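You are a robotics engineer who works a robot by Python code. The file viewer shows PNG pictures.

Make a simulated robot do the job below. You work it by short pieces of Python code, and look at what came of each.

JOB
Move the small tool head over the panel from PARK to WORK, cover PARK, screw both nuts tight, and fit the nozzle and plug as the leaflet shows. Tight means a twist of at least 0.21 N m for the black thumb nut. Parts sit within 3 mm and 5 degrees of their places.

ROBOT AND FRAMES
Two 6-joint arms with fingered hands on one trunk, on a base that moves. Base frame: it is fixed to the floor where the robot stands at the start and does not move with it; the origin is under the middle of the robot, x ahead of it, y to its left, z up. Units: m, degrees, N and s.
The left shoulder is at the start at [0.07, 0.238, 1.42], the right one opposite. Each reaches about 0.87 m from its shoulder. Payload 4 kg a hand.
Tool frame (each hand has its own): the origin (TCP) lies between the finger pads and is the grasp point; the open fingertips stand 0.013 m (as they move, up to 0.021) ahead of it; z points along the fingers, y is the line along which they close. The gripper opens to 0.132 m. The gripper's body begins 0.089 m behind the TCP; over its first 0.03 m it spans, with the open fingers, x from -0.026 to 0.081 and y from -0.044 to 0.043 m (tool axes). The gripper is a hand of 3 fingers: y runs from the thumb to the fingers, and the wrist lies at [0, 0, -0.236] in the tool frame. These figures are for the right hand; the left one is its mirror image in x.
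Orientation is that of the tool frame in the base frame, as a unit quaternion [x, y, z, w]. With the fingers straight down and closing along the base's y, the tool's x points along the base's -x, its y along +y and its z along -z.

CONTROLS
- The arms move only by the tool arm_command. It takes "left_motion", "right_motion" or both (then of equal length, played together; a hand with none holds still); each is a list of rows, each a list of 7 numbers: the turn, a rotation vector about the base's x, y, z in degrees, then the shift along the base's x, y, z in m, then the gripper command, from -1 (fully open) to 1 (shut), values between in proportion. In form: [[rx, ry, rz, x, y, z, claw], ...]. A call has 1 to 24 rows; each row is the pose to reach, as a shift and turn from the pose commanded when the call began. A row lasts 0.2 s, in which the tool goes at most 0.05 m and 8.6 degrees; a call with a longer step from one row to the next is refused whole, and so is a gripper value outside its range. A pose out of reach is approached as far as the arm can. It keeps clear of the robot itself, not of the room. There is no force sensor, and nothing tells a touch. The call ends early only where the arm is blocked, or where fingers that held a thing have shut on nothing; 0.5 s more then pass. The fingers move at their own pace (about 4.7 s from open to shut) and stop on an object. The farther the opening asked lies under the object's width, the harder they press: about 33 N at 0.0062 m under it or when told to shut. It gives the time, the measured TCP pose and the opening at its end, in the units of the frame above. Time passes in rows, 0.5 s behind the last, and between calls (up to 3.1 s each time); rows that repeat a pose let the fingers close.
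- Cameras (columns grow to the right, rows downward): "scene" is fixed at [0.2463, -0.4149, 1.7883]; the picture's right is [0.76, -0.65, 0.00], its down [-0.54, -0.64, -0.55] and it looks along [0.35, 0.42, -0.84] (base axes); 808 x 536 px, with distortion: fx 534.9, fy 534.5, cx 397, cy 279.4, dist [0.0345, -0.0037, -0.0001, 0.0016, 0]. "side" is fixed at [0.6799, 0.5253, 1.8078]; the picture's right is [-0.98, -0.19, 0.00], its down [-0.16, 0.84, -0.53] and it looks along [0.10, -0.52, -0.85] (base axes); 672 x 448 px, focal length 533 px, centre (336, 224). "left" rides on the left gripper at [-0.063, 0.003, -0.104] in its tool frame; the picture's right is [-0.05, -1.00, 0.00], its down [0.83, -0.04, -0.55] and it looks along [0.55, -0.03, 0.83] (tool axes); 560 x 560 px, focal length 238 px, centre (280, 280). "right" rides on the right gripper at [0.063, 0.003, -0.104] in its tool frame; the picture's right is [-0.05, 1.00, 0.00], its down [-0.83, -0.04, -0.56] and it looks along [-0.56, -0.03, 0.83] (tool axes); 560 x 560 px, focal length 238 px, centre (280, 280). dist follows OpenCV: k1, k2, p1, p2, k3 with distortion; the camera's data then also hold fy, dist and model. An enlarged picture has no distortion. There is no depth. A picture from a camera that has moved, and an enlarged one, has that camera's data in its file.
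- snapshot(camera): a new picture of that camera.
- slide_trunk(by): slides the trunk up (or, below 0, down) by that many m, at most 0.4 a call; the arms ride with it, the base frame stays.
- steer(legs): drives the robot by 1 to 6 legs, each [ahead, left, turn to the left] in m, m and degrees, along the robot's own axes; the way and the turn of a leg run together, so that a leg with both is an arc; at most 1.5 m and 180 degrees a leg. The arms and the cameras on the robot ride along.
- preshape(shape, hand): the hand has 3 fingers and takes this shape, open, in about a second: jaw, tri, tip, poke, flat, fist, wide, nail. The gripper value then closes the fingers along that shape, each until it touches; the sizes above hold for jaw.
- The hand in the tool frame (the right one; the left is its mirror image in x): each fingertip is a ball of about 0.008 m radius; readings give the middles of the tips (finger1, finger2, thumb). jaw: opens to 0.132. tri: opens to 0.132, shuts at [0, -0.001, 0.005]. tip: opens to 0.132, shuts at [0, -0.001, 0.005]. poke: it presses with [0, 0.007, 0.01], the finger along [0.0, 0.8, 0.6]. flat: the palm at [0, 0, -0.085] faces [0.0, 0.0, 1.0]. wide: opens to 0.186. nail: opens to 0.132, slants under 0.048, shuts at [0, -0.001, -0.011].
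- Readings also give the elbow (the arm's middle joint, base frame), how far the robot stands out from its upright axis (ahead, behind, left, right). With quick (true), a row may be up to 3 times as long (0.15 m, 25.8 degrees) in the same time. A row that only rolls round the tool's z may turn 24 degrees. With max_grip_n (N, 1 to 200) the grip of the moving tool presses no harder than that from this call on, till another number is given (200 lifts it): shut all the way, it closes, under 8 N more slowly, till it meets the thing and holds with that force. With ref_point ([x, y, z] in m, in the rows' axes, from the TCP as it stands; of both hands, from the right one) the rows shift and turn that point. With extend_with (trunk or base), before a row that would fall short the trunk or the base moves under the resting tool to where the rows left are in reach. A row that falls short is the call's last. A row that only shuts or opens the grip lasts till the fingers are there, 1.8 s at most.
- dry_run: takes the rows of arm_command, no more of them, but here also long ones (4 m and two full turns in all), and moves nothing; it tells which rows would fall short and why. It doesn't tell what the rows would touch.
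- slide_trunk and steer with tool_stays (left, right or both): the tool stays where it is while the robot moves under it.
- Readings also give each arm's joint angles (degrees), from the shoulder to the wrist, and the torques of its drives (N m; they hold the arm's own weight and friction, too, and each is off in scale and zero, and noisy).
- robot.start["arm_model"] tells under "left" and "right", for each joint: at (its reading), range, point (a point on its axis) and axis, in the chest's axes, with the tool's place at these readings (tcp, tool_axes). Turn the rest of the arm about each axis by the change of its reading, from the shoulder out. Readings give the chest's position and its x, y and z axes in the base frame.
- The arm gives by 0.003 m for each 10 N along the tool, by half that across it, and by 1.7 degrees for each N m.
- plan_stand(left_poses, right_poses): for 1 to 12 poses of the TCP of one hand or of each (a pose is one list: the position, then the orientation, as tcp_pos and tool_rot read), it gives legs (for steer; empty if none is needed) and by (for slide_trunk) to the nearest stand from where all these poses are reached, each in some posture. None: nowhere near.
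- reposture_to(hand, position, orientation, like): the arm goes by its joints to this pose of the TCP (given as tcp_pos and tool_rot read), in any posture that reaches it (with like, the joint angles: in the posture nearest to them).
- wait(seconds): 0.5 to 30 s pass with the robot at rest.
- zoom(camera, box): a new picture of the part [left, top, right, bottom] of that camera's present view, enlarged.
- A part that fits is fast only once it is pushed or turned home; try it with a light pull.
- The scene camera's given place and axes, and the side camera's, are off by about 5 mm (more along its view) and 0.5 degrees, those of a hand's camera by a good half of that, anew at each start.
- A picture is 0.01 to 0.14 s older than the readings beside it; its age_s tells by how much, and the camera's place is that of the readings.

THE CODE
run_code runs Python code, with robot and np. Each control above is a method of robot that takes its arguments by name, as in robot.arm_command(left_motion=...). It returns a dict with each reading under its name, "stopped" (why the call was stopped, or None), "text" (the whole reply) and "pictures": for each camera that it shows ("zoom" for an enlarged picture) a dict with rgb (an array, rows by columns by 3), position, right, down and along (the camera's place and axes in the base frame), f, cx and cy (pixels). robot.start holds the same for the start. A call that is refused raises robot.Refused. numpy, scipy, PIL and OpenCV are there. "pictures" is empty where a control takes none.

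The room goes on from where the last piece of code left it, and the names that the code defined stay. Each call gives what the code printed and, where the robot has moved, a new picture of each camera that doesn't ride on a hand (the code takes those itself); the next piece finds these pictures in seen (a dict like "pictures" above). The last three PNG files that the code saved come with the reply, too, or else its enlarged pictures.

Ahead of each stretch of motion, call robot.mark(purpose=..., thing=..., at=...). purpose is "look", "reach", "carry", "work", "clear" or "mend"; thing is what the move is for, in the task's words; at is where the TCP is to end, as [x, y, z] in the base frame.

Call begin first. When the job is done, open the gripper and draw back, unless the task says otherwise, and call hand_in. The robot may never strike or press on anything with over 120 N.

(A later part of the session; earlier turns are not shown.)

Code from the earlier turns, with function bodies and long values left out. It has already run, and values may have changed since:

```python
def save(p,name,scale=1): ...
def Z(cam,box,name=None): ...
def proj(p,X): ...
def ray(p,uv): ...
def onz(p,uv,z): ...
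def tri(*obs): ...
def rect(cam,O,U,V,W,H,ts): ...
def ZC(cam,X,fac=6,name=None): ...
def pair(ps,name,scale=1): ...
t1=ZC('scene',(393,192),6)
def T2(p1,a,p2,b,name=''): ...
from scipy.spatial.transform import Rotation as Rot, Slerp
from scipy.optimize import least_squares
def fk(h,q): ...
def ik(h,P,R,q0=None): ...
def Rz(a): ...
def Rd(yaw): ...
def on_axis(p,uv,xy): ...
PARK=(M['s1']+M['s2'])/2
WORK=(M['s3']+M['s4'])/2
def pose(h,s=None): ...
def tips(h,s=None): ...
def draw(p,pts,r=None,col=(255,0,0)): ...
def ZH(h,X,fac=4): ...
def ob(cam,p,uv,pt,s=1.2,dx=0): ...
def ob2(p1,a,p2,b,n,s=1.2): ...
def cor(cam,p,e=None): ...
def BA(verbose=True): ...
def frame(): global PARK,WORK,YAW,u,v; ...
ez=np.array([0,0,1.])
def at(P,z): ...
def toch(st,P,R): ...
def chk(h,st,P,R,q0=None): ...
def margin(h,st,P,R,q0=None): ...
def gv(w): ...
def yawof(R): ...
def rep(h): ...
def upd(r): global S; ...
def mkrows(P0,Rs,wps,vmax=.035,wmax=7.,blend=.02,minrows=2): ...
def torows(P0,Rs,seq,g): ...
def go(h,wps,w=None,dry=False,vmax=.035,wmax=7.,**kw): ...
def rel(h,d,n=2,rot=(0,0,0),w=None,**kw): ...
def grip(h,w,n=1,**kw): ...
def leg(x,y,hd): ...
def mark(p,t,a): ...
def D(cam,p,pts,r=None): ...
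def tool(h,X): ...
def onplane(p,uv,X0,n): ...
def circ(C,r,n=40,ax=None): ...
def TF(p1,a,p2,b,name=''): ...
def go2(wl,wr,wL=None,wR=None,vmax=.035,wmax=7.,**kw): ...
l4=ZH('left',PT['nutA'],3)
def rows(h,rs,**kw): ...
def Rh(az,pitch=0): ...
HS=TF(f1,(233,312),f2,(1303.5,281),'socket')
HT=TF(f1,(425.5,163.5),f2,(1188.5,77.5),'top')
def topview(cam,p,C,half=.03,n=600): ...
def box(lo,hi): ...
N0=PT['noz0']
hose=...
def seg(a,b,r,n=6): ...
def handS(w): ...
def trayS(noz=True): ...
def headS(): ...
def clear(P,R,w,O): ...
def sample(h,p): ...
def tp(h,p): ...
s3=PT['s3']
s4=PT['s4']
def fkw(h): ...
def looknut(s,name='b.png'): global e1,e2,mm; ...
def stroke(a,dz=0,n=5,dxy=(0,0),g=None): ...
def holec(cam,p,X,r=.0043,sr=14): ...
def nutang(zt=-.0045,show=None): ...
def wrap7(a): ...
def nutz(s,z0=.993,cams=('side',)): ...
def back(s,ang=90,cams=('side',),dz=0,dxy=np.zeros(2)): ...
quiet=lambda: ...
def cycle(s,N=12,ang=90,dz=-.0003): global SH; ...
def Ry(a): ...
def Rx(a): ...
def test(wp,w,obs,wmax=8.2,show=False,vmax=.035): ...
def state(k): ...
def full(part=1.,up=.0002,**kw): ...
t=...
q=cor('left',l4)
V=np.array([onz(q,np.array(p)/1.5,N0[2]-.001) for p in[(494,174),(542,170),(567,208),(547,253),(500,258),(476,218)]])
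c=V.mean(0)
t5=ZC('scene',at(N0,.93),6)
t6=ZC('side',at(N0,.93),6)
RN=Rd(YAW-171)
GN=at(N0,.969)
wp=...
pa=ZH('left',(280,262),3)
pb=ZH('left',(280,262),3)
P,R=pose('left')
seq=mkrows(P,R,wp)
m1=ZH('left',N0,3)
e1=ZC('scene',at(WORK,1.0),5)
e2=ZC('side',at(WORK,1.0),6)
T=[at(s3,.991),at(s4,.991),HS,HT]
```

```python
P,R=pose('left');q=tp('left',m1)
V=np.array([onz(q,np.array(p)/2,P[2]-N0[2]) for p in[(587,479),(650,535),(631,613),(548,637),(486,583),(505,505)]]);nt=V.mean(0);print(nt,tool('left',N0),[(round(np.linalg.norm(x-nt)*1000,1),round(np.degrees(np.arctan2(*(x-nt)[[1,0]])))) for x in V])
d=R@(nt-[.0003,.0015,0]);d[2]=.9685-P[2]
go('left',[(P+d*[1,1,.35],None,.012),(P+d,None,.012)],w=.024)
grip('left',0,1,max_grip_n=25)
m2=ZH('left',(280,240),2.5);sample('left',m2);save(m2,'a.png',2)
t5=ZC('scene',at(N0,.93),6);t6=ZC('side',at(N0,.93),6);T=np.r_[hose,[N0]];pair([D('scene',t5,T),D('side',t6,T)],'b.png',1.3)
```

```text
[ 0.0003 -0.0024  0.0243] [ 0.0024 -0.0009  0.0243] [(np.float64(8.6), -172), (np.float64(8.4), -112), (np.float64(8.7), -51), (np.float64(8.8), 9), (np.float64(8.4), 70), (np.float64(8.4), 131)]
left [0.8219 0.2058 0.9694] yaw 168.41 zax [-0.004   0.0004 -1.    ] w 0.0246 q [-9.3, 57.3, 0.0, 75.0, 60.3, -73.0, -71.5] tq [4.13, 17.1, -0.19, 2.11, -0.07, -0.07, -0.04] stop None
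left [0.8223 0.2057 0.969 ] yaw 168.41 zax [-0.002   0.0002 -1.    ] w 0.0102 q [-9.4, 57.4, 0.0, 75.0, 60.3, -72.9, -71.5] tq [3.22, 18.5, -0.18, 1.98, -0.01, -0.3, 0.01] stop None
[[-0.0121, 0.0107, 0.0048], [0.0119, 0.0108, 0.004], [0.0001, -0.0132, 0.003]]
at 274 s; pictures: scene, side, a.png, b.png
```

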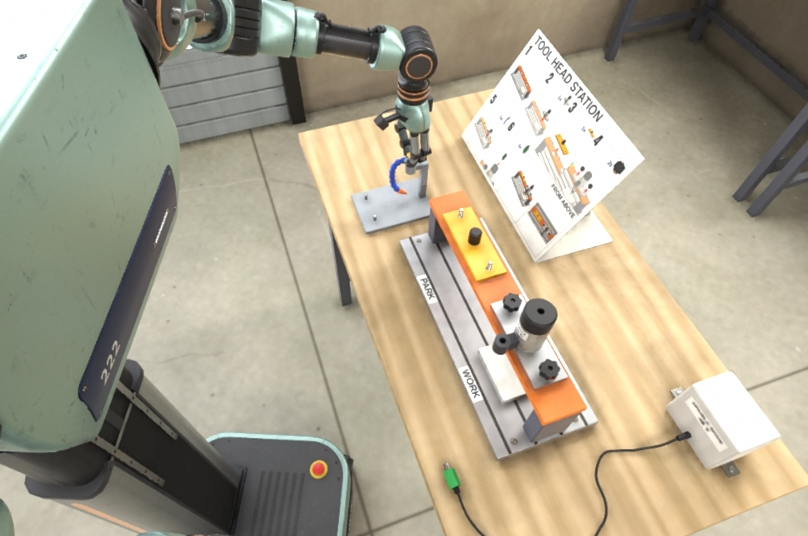

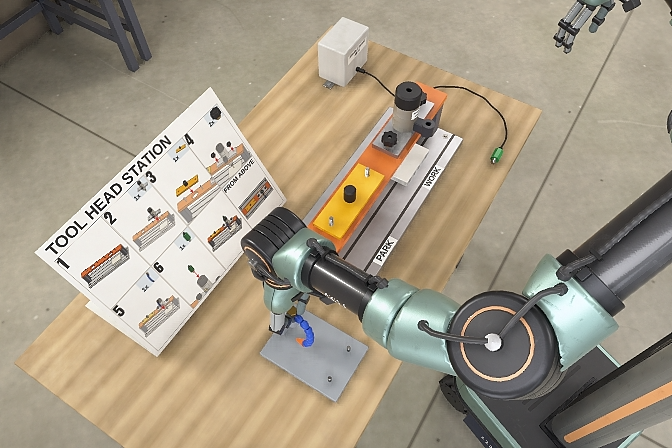

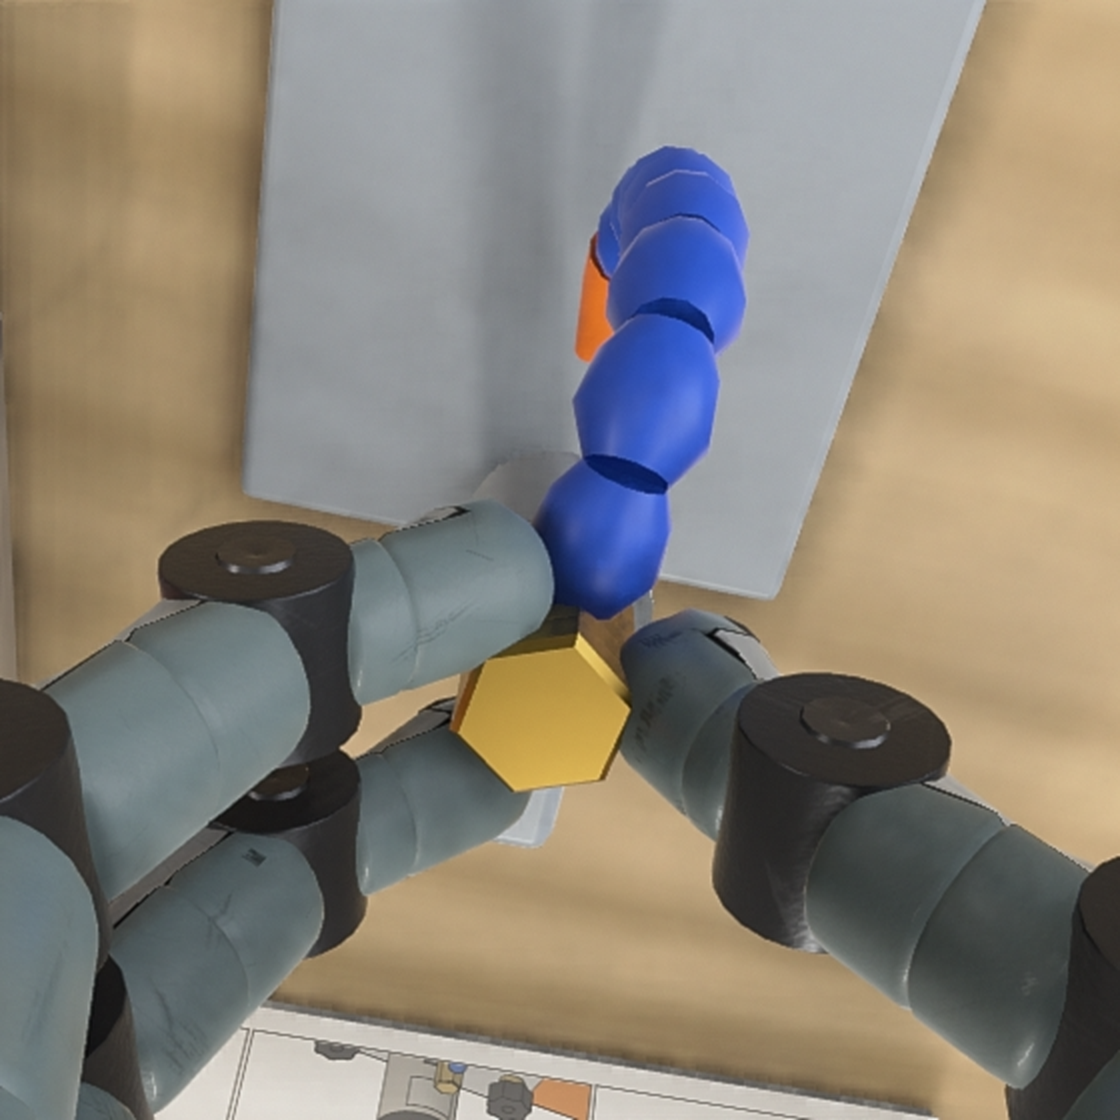

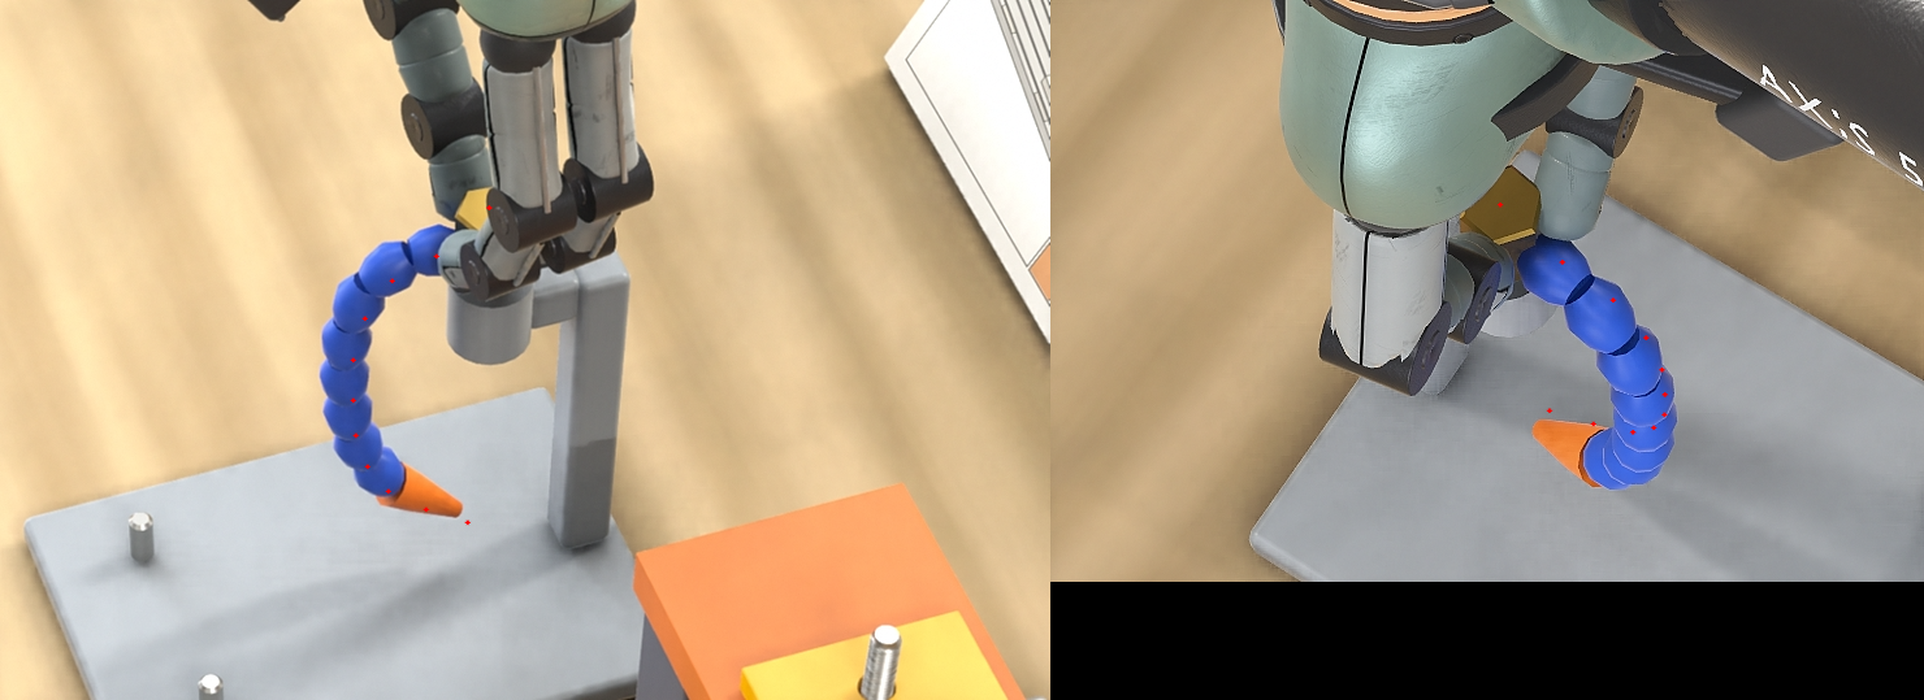

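```python
P,R=pose('left')
mark('carry','nozzle',at(HS,1.02))
go('left',[(P+.006*ez-.001*v,None,.004),(P+.02*ez-.0015*v,None,.006),(P+.036*ez-.0015*v,None,.012)])
m3=ZH('left',(280,240),2.5);sample('left',m3);save(m3,'a.png',2)
t5=ZC('scene',at(N0,.955),6);t6=ZC('side',at(N0,.955),6);pair([t5,t6],'b.png',1.3)
```

```text
left [0.821  0.2053 1.0044] yaw 168.41 zax [-0.002   0.0002 -1.    ] w 0.0095 q [-14.2, 64.9, 0.0, 81.1, 67.1, -72.3, -66.8] tq [4.44, 17.42, -0.02, 1.27, 0.06, -0.08, -0.06] stop None
at 275 s; pictures: scene, side, a.png, b.png
```

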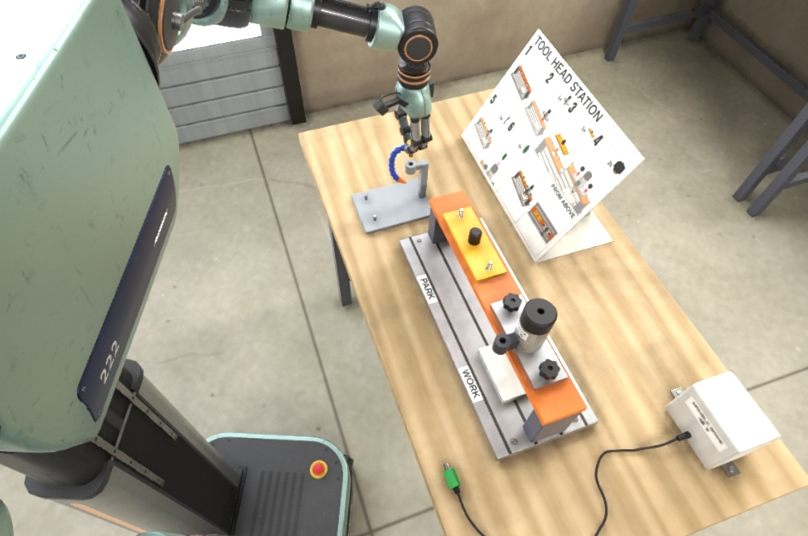

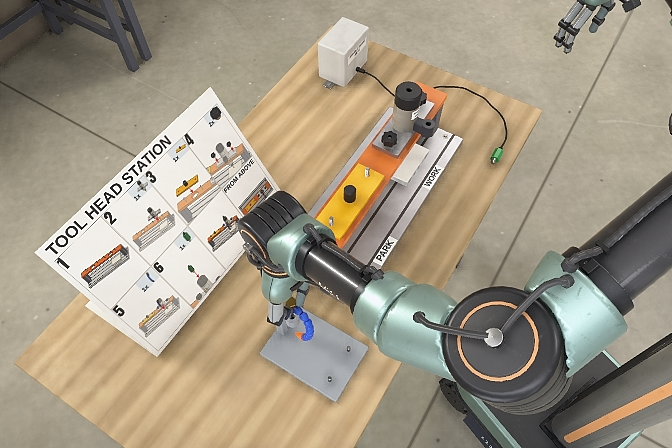

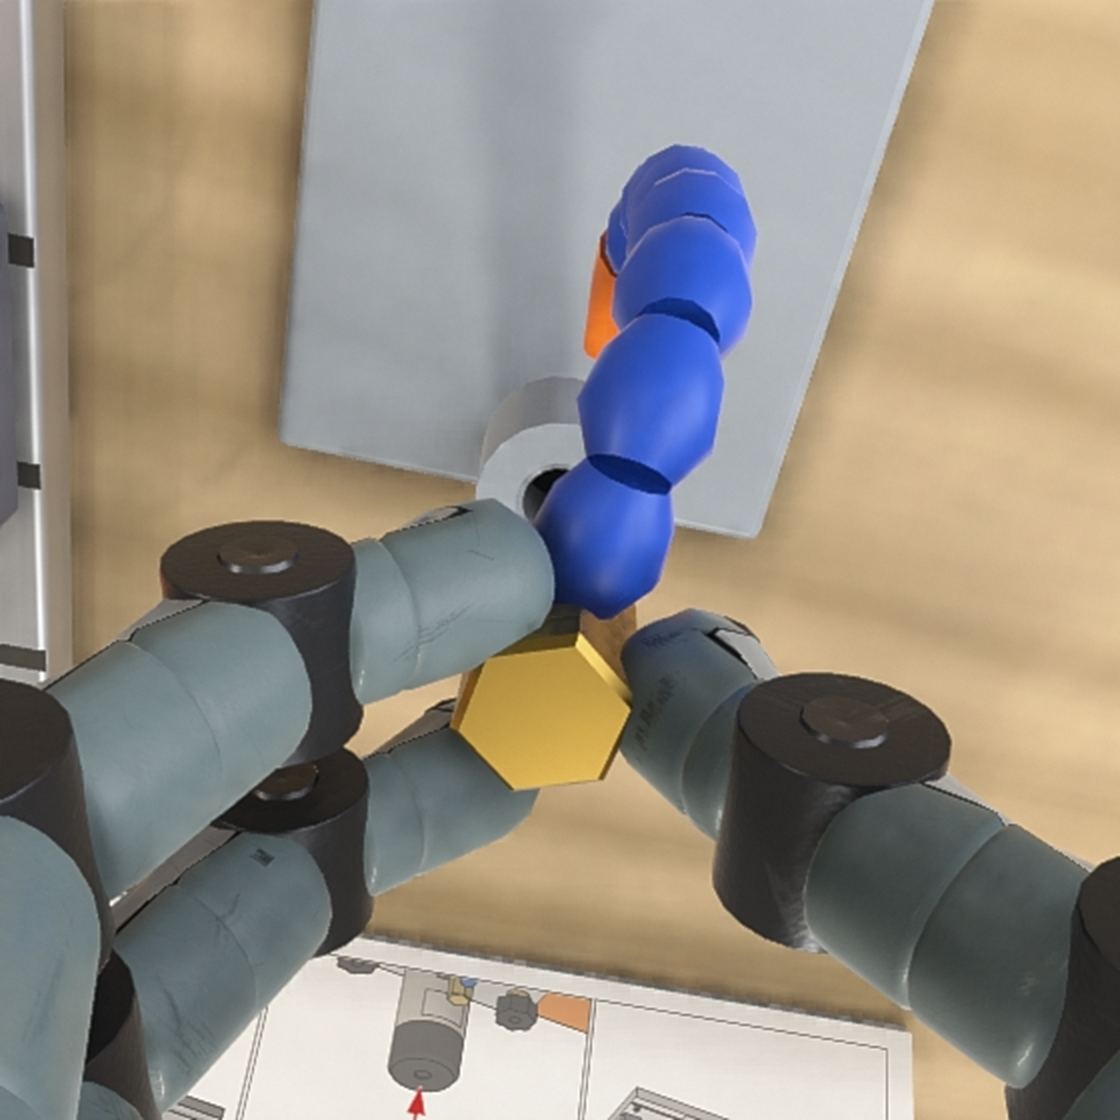

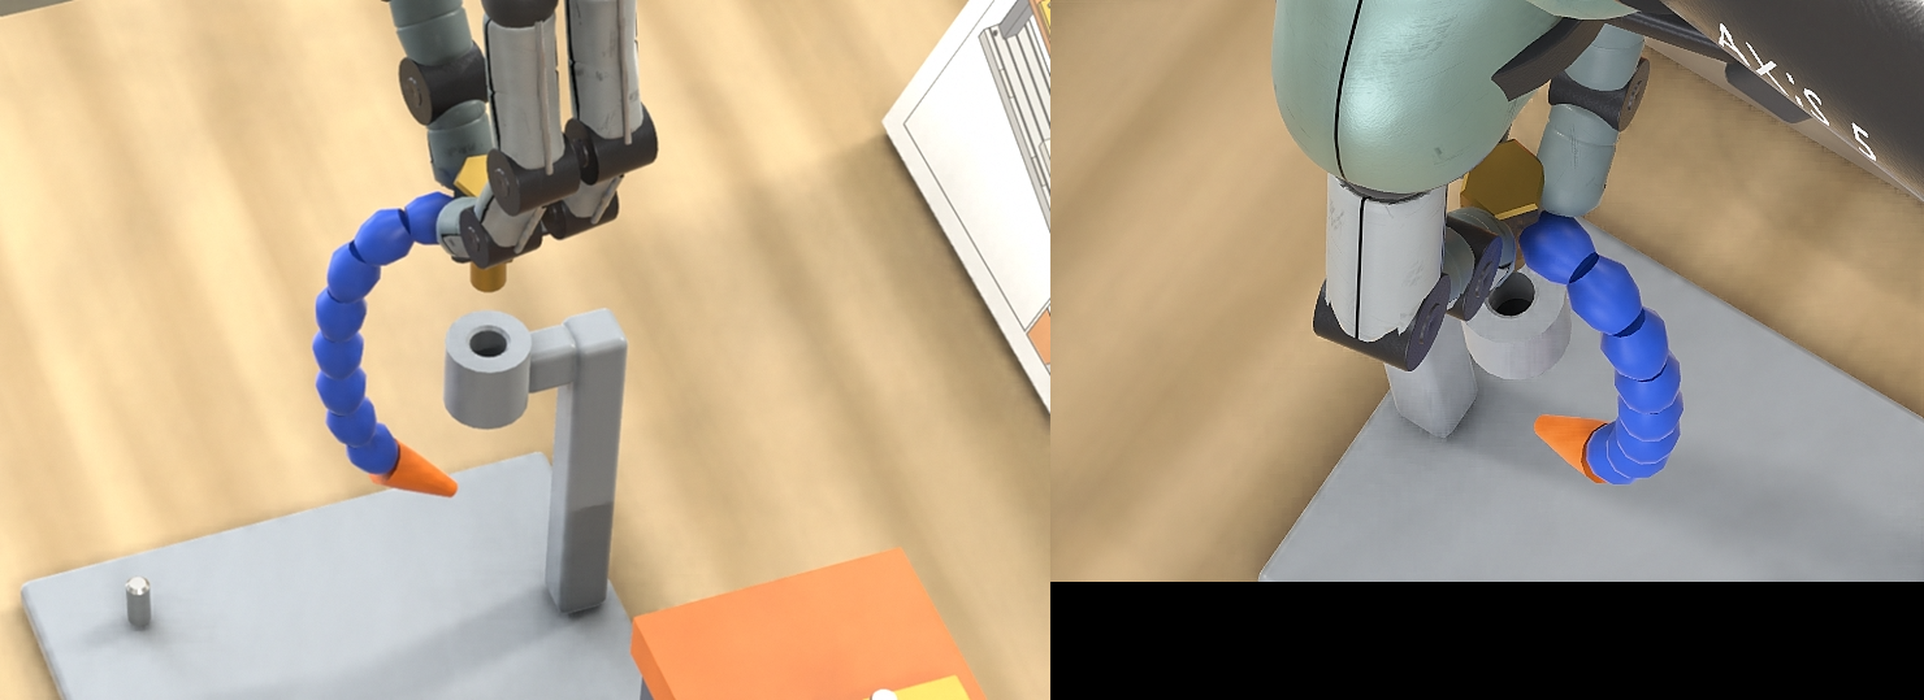

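```python
Rst=np.stack([u,v,ez],1);HM=(hose-N0)@Rst
hexv=np.array([[.0085*np.cos(a),.0085*np.sin(a),0] for a in np.radians([180,120,60,0,-60,-120])])
def nozpts(x,pitch,L):
    Rn=Rot.from_rotvec(x[3:6]).as_matrix()@Rst
    return x[:3]+np.r_[HM@Ry(pitch).T,hexv,[[0,0,0],[0,0,-L]]]@Rn.T,Rn
qs=cor('scene',t5);qd=cor('side',t6);P,R=pose('left');qt=tp('left',m3)
osc={1:(385,235),2:(354,272),3:(341,312),4:(338,352),5:(341,389),6:(351,421),7:(375,450),9:(454,490),17:(488,282)}
osd={9:(1541,424),16:(1503,179),0:(1560,248),1:(1606,299)}
oh={10:(574,646),11:(625,707),12:(597,778),13:(512,789),14:(460,729),15:(492,660),0:(603,540),1:(651,400)}
def res(x):
    W,_=nozpts(x,x[6],x[7]);r=[]
    for i,p in osc.items(): r+=list((proj(qs,W[i])-np.array(p)/1.3)/1.2)
    for i,p in osd.items(): r+=list((proj(qd,W[i])-(np.array(p)/1.3-[808,0]))/1.5)
    for i,p in oh.items(): r+=list((proj(qt,(W[i]-P-x[8:11])@R)-np.array(p)/2)/(1 if i>9 else 3))
    return np.r_[r,x[8:11]/.0008,x[6]/3]
s=least_squares(res,np.r_[N0+[0,0,.036],0,0,0,0,.041,0,0,0],x_scale=[.001]*3+[.01]*3+[1,.001]+[.001]*3);x=s.x
print(x,np.degrees(x[3:6])@Rst,s.fun.round(1))
W,Rn=nozpts(x,x[6],x[7]);NP,NL=x[6],x[7];Pt=P+x[8:11]
nzT=(W-Pt)@R;nzR=R.T@Rn;print(nzT[16:])
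print('holder top',TF(t5,np.array((488,341))/1.3,t6,np.array((1512,293))/1.3))
def hexw(C,Rn,h=.027): return np.concatenate([C+(hexv*9.7/8.5-[0,0,z])@Rn.T for z in(.001,h/2,h)])
pair([D('left',m1,hexw(onz(cor('left',m1),(568/2,559/2),N0[2]),Rst)),D('scene',t1,hexw(N0,Rst))],'a.png',1.4)
pair([D('scene',t5,W),D('side',t6,W)],'b.png',1.3)
```

```text
[ 0.821   0.2028  1.0085  0.0273 -0.0578 -0.1551  3.1186  0.0404 -0.0001 -0.0003  0.0012] [ 2.6336 -2.5435 -8.8861] [-1.3  1.5 -0.7 -0.1 -1.1  0.3  0.   0.7 -0.8 -0.2  0.2  0.4 -1.6 -0.6  1.1  0.5  0.1  0.  -0.8 -0.5 -0.7 -0.5 -1.3  0.4 -1.2 -1.4  0.4  0.4  2.
  1.2 -0.3  0.   0.8 -0.7 -0.7  0.4 -2.5 -1.   0.1 -0.9  0.4  0.3 -0.2 -0.4  1.4  1. ]
[[ 0.0006  0.0021 -0.0029]
 [ 0.0028  0.0007  0.0374]]
 [0.8237 0.2035 0.9458] [0.0003, 0.0003]
holder top [0.8237 0.2035 0.9458]
at 275 s; pictures: a.png, b.png
```

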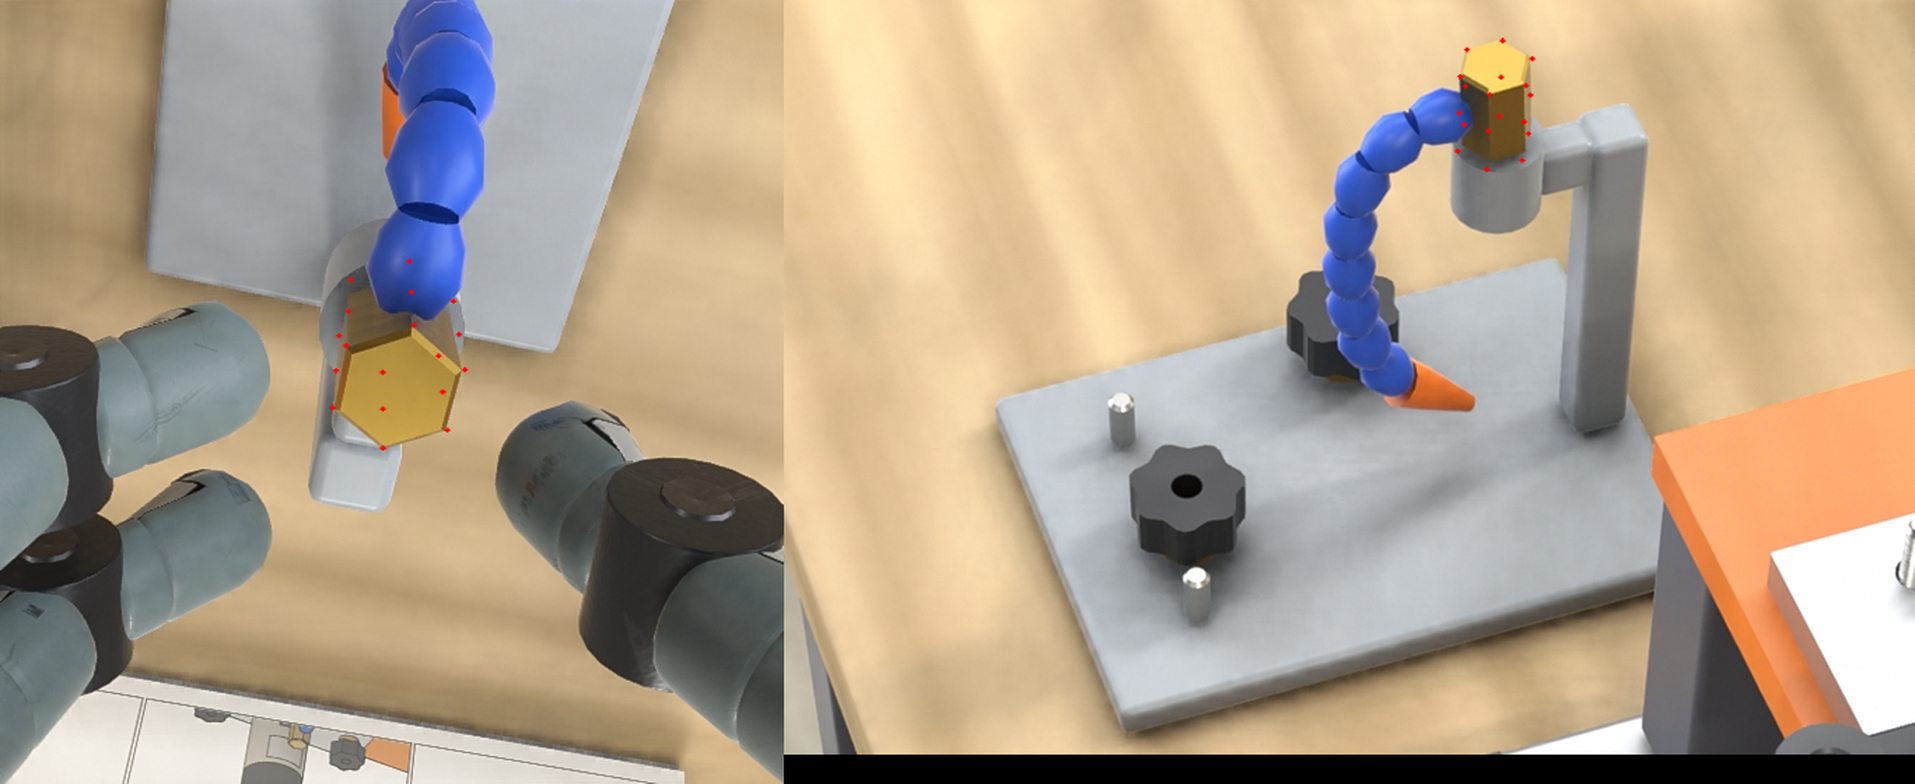

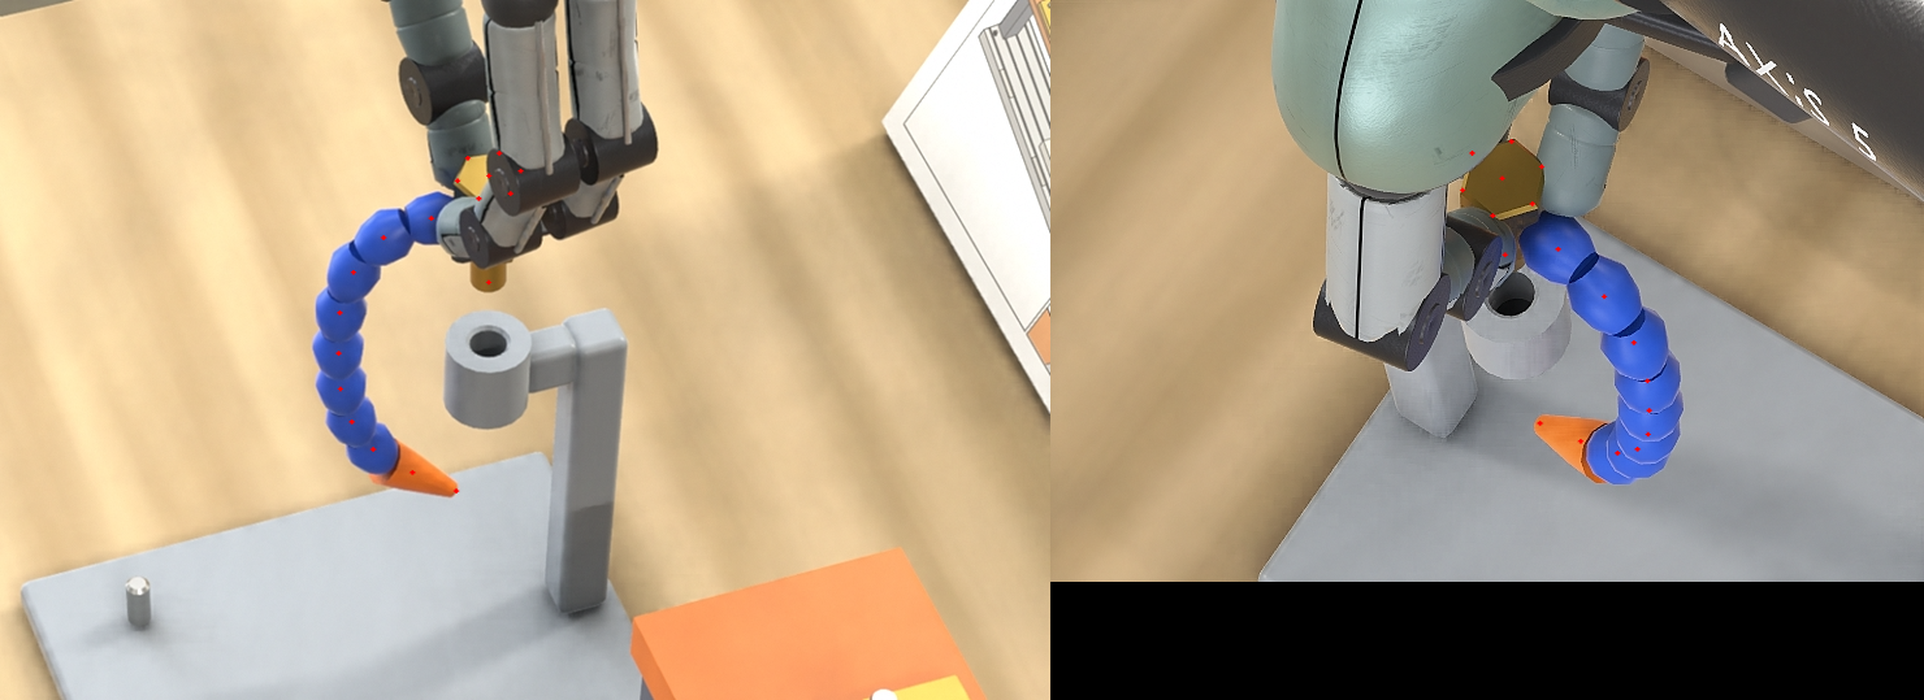

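```python
RT=Rst@nzR.T;AN=HS+.005*ez-RT@nzT[17];print(AN,yawof(RT),RT[:,2],clear(AN-.02*ez,RT,.03,headS()))
wp=[(at(P-.025*u-.035*v,1.01),None),(at(PARK+.15*v-.09*u,1.03),RT),(at(PARK-.085*u,1.048),RT),(at(AN+.05*v-.02*u,1.052),RT),(AN+.008*ez,RT,.025),(AN,RT,.012)]
if test(wp,.01,[trayS(False),headS()]):
    go('left',wp)
    P,R=pose('left');W=P+nzT@R.T
    m4=ZH('left',(280,240),2.5);sample('left',m4);save(D('left',m4,np.r_[circ(HS,.013),[HS]]),'a.png',2)
    t5=ZC('scene',at(HS,.985),6);t6=ZC('side',at(HS,.985),6);pair([D('scene',t5,W),D('side',t6,W)],'b.png',1.3)
```

```text
[ 0.6405 -0.2278  1.038 ] 177.3504541342594 [-0.0574 -0.0317 -0.9978] (np.float64(4.4), 18, 13)
n 17 err 0.0022 clear 3.1 qmin [ -23.   -9.    0.   83.   -5. -115.  -65.] qmax [ 22.  70.   0. 109.  70. -70. -37.]
at 275 s; pictures: none, as the robot has not moved
```

```python
wp=[(at(P-.02*u-.035*v,1.007),None),(at(PARK+.15*v-.075*u,1.015),RT),(at(PARK-.07*u,1.03),RT),(at(AN+.05*v-.012*u,1.046),RT),(AN+.008*ez,RT,.025),(AN,RT,.012)]
if test(wp,.01,[trayS(False),headS()]):
    go('left',wp)
    P,R=pose('left');W=P+nzT@R.T
    m4=ZH('left',(280,240),2.5);sample('left',m4);save(D('left',m4,np.r_[circ(HS,.013),[HS]]),'a.png',2)
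    t5=ZC('scene',at(HS,.985),6);t6=ZC('side',at(HS,.985),6);pair([D('scene',t5,W),D('side',t6,W)],'b.png',1.3)
else: test(wp,.01,[trayS(False),headS()],show=True)
```

```text
n 17 err 0.0 clear 2.0 qmin [ -18.   -9.    0.   83.   -5. -113.  -65.] qmax [ 22.  66.   0. 103.  67. -72. -41.]
[0.812  0.1979 1.0052] [-15.  65.   0.  83.  67. -72. -65.] 0.0 40.6
[0.7906 0.1775 1.0075] [-18.  66.   0.  89.  67. -72. -59.] 0.0 49.1
[0.7699 0.1511 1.0111] [-17.  64.   0.  93.  65. -75. -51.] 0.0 70.4
[0.7524 0.1226 1.0149] [-15.  60.   0.  97.  62. -80. -45.] 0.0 97.2
[0.7397 0.0916 1.0184] [-11.  54.   0. 100.  57. -86. -42.] 0.0 125.5
[0.7289 0.0597 1.0218] [ -6.  47.   0. 101.  50. -92. -41.] 0.0 155.2
[0.718  0.0277 1.0251] [ -2.  40.   0. 103.  44. -98. -41.] 0.0 182.8
[ 0.7071 -0.0042  1.0285] [   1.   32.    0.  103.   37. -103.  -41.] 0.0 169.8
[ 0.6961 -0.0361  1.0318] [   5.   25.    0.  103.   30. -108.  -43.] 0.0 138.2
[ 0.685 -0.068  1.035] [   8.   18.    0.  103.   23. -111.  -44.] 0.0 106.7
[ 0.6738 -0.0998  1.0382] [  10.   11.    0.  101.   16. -113.  -46.] 0.0 76.5
[ 0.6627 -0.1317  1.0414] [  13.    5.    0.   99.    9. -113.  -47.] 0.0 49.1
[ 0.6521 -0.1631  1.0445] [  16.   -1.    0.   97.    3. -113.  -48.] 0.0 25.8
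[ 0.6454 -0.1907  1.0459] [  18.   -5.    0.   93.   -1. -113.  -48.] 0.0 9.1
[ 0.6422 -0.2141  1.0456] [  20.   -8.    0.   89.   -4. -111.  -48.] 0.0 2.0
[ 0.6407 -0.2266  1.0415] [  22.   -9.    0.   87.   -5. -109.  -48.] 0.0 3.0
[ 0.6405 -0.2278  1.038 ] [  22.   -9.    0.   86.   -5. -109.  -48.] 0.0 3.1
n 17 err 0.0 clear 2.0 qmin [ -18.   -9.    0.   83.   -5. -113.  -65.] qmax [ 22.  66.   0. 103.  67. -72. -41.]
at 275 s; pictures: none, as the robot has not moved
```

```python
wp=[(at(P-.02*u-.035*v,1.007),None),(at(PARK+.15*v-.075*u,1.015),RT),(at(PARK-.07*u,1.03),RT),(at(AN+.05*v-.012*u,1.044),RT),(AN+.007*ez-.009*u+.005*v,RT,.025),(AN,RT,.01)]
test(wp,.01,[trayS(False),headS()]);go('left',wp,dry=True)
go('left',wp)
P,R=pose('left');W=P+nzT@R.T
m4=ZH('left',(280,240),2.5);sample('left',m4);save(D('left',m4,np.r_[circ(HS,.013),[HS]]),'a.png',2)
t5=ZC('scene',at(HS,.985),6);t6=ZC('side',at(HS,.985),6);pair([D('scene',t5,W),D('side',t6,W)],'b.png',1.3)
```

```text
n 17 err 0.0 clear 3.1 qmin [ -18.   -9.    0.   83.   -5. -113.  -65.] qmax [ 22.  66.   0. 103.  67. -72. -41.]
17 every row is in reach
left fingertips at the last pose, as now bent (base frame): [[0.629, -0.238, 1.035], [0.653, -0.239, 1.033], [0.642, -0.215, 1.035]]
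left [ 0.6422 -0.2268  1.0381] yaw 176.95 zax [-0.0548 -0.0305 -0.998 ] w 0.0095 q [21.5, -9.5, 0.0, 86.4, -5.6, -108.8, -48.1] tq [9.26, -2.21, -0.13, 4.69, 0.23, -0.09, -0.03] stop None
at 280 s; pictures: scene, side, a.png, b.png
```

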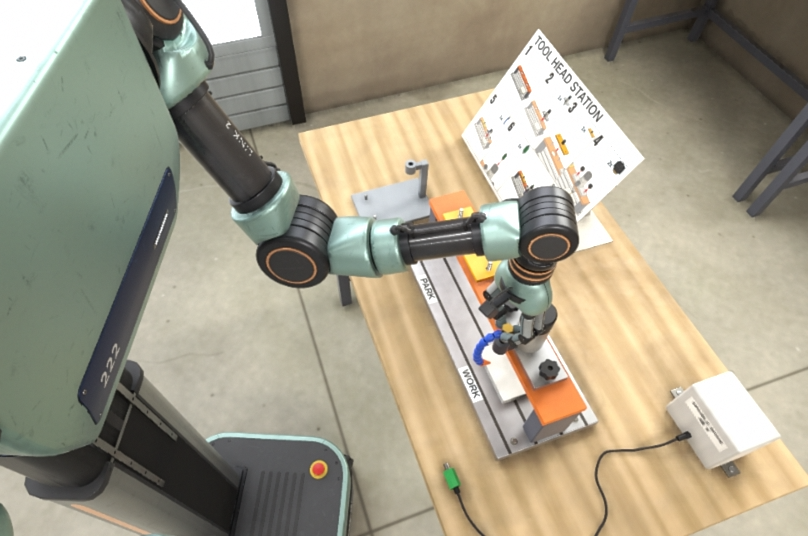

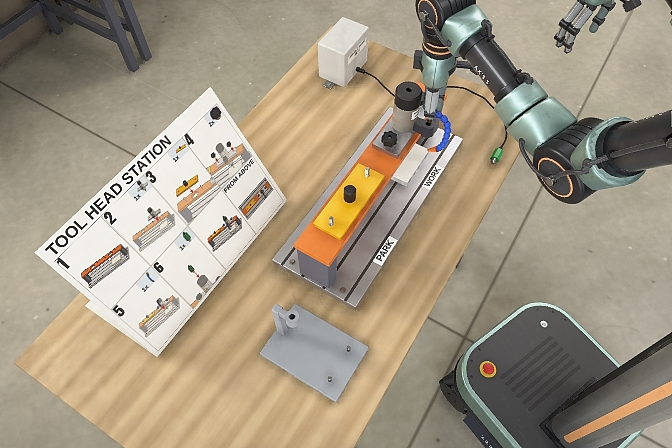

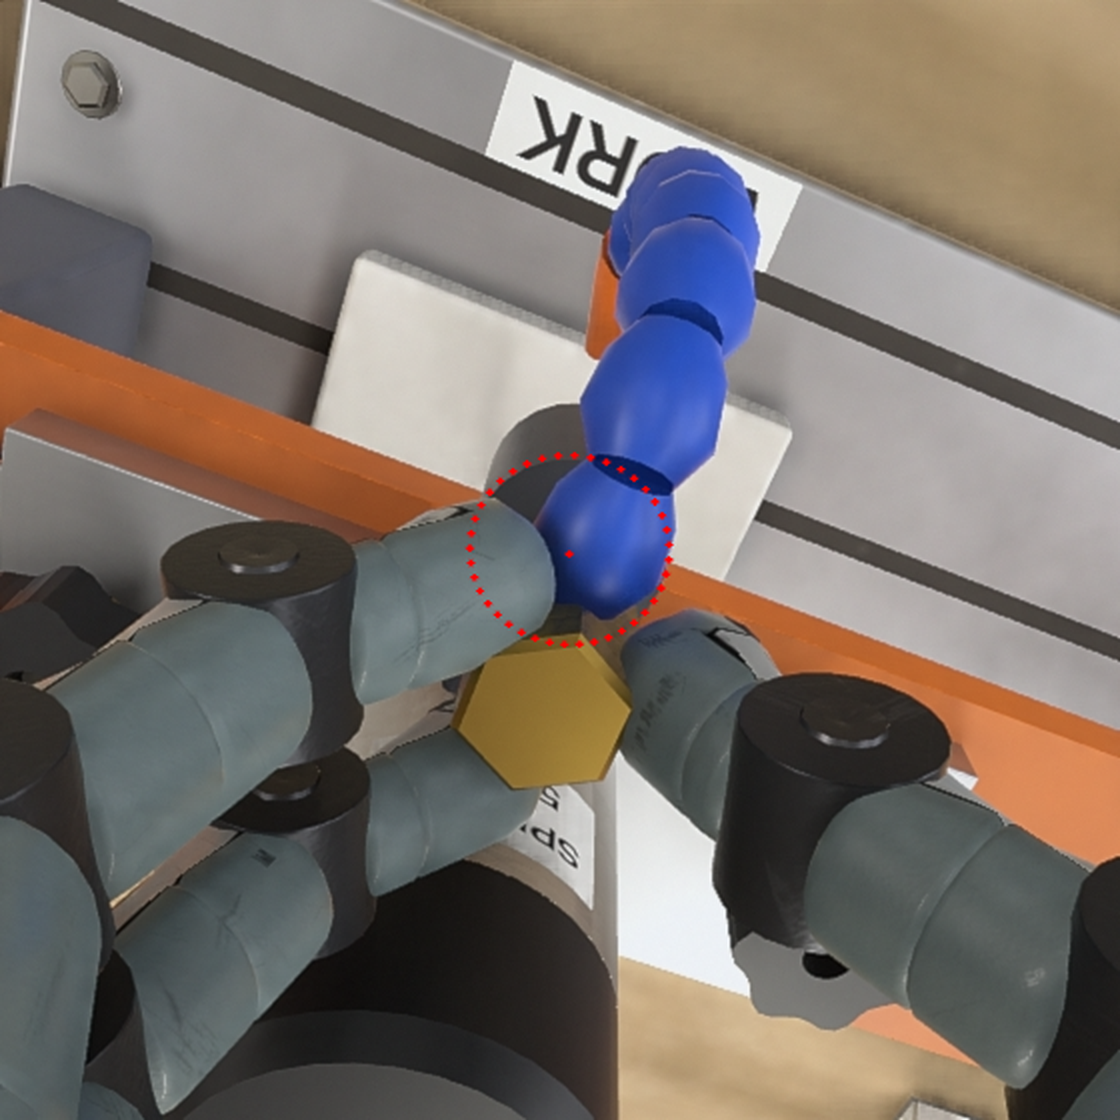

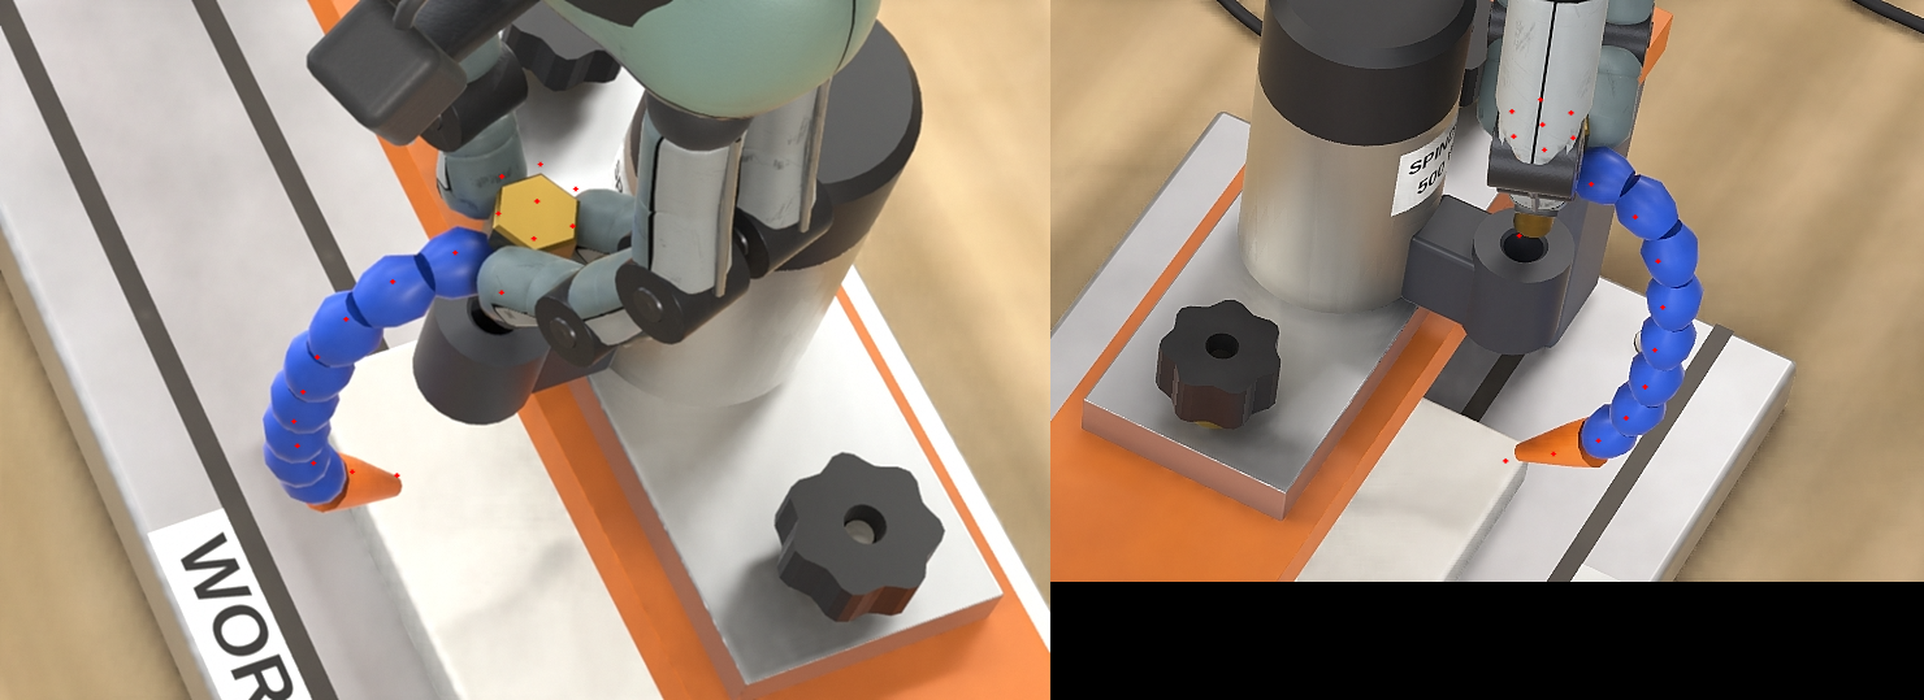

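```python
qs=cor('scene',t5);qd=cor('side',t6)
osc={10:(498,226),11:(503,190),12:(540,176),13:(575,200),14:(571,236),15:(533,250),1:(392,291),2:(345,329),9:(398,486),0:(455,262)}
osd={9:(1519,453),17:(1532,223),0:(1603,177),1:(1647,208),2:(1672,256),3:(1675,301),4:(1666,343),5:(1656,382),6:(1638,411),7:(1611,433)}
def fitnoz(x0):
    def res(x):
        W,_=nozpts(x,x[6],x[7]);r=[]
        for i,p in osc.items(): r+=list((proj(qs,W[i])-np.array(p)/1.3)/(1 if i>8 else 2))
        for i,p in osd.items(): r+=list((proj(qd,W[i])-(np.array(p)/1.3-[808,0]))/(1 if i>8 else 2))
        return np.r_[r,(x[6]-NP)/.5,(x[7]-NL)/.001]
    s=least_squares(res,np.r_[x0,0,0,0,NP,NL],x_scale=[.001]*3+[.01]*3+[1,.001]);x=s.x
    W,Rn=nozpts(x,x[6],x[7]);print(x,'rot uvz',np.degrees(x[3:6])@Rst,s.fun.round(1),'\ntop',W[16]-HS,'stem',W[17]-HS);return x,W
x,W=fitnoz(W[16])
```

```text
[ 0.64   -0.2311  1.0426 -0.0013 -0.0038 -0.0198  3.2197  0.0394] rot uvz [ 0.0072 -0.2273 -1.1347] [-0.5 -0.9 -1.2 -1.8  0.2 -0.2  0.4  0.7  0.7  1.7 -0.2  0.2 -0.4  0.4 -0.4  0.1 -1.5  1.  -0.4  0.6 -1.6 -0.6 -0.3  0.4  0.1 -0.8 -0.   0.1 -1.
 -1.2 -0.4 -0.7  0.  -0.3  0.1 -1.2 -0.4 -0.3 -0.6 -0.1  0.2 -1. ] 
top [-0.0011 -0.0013  0.047 ] stem [-0.001  -0.0013  0.0076]
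at 280 s; pictures: none, as the robot has not moved
```

```python
mark('work','nozzle',at(HS,1.017))
rows('left',[[0,.15,1.1,.001,.0013,-z] for z in [.002,.005,.008,.011,.014,.017,.020]],max_grip_n=33)
def looknoz():
    global t5,t6,m4
    Wt,_=nozpts(np.r_[HS+.026*ez,0,0,0],NP,NL)
    m4=ZH('left',(280,240),2.5);save(m4,'a.png',2)
    t5=ZC('scene',at(HS,.985),6);t6=ZC('side',at(HS,.985),6);pair([D('scene',t5,Wt),D('side',t6,Wt)],'b.png',1.3)
looknoz()
```

```text
left [ 0.6416 -0.2277  1.0181] yaw 178.45 zax [-0.0564 -0.0312 -0.9979] w 0.0098 q [20.9, -9.0, 0.0, 83.8, -5.0, -105.6, -46.5] tq [8.96, -1.37, 0.12, 4.13, -0.18, 0.11, -0.04] stop None
at 282 s; pictures: scene, side, a.png, b.png
```

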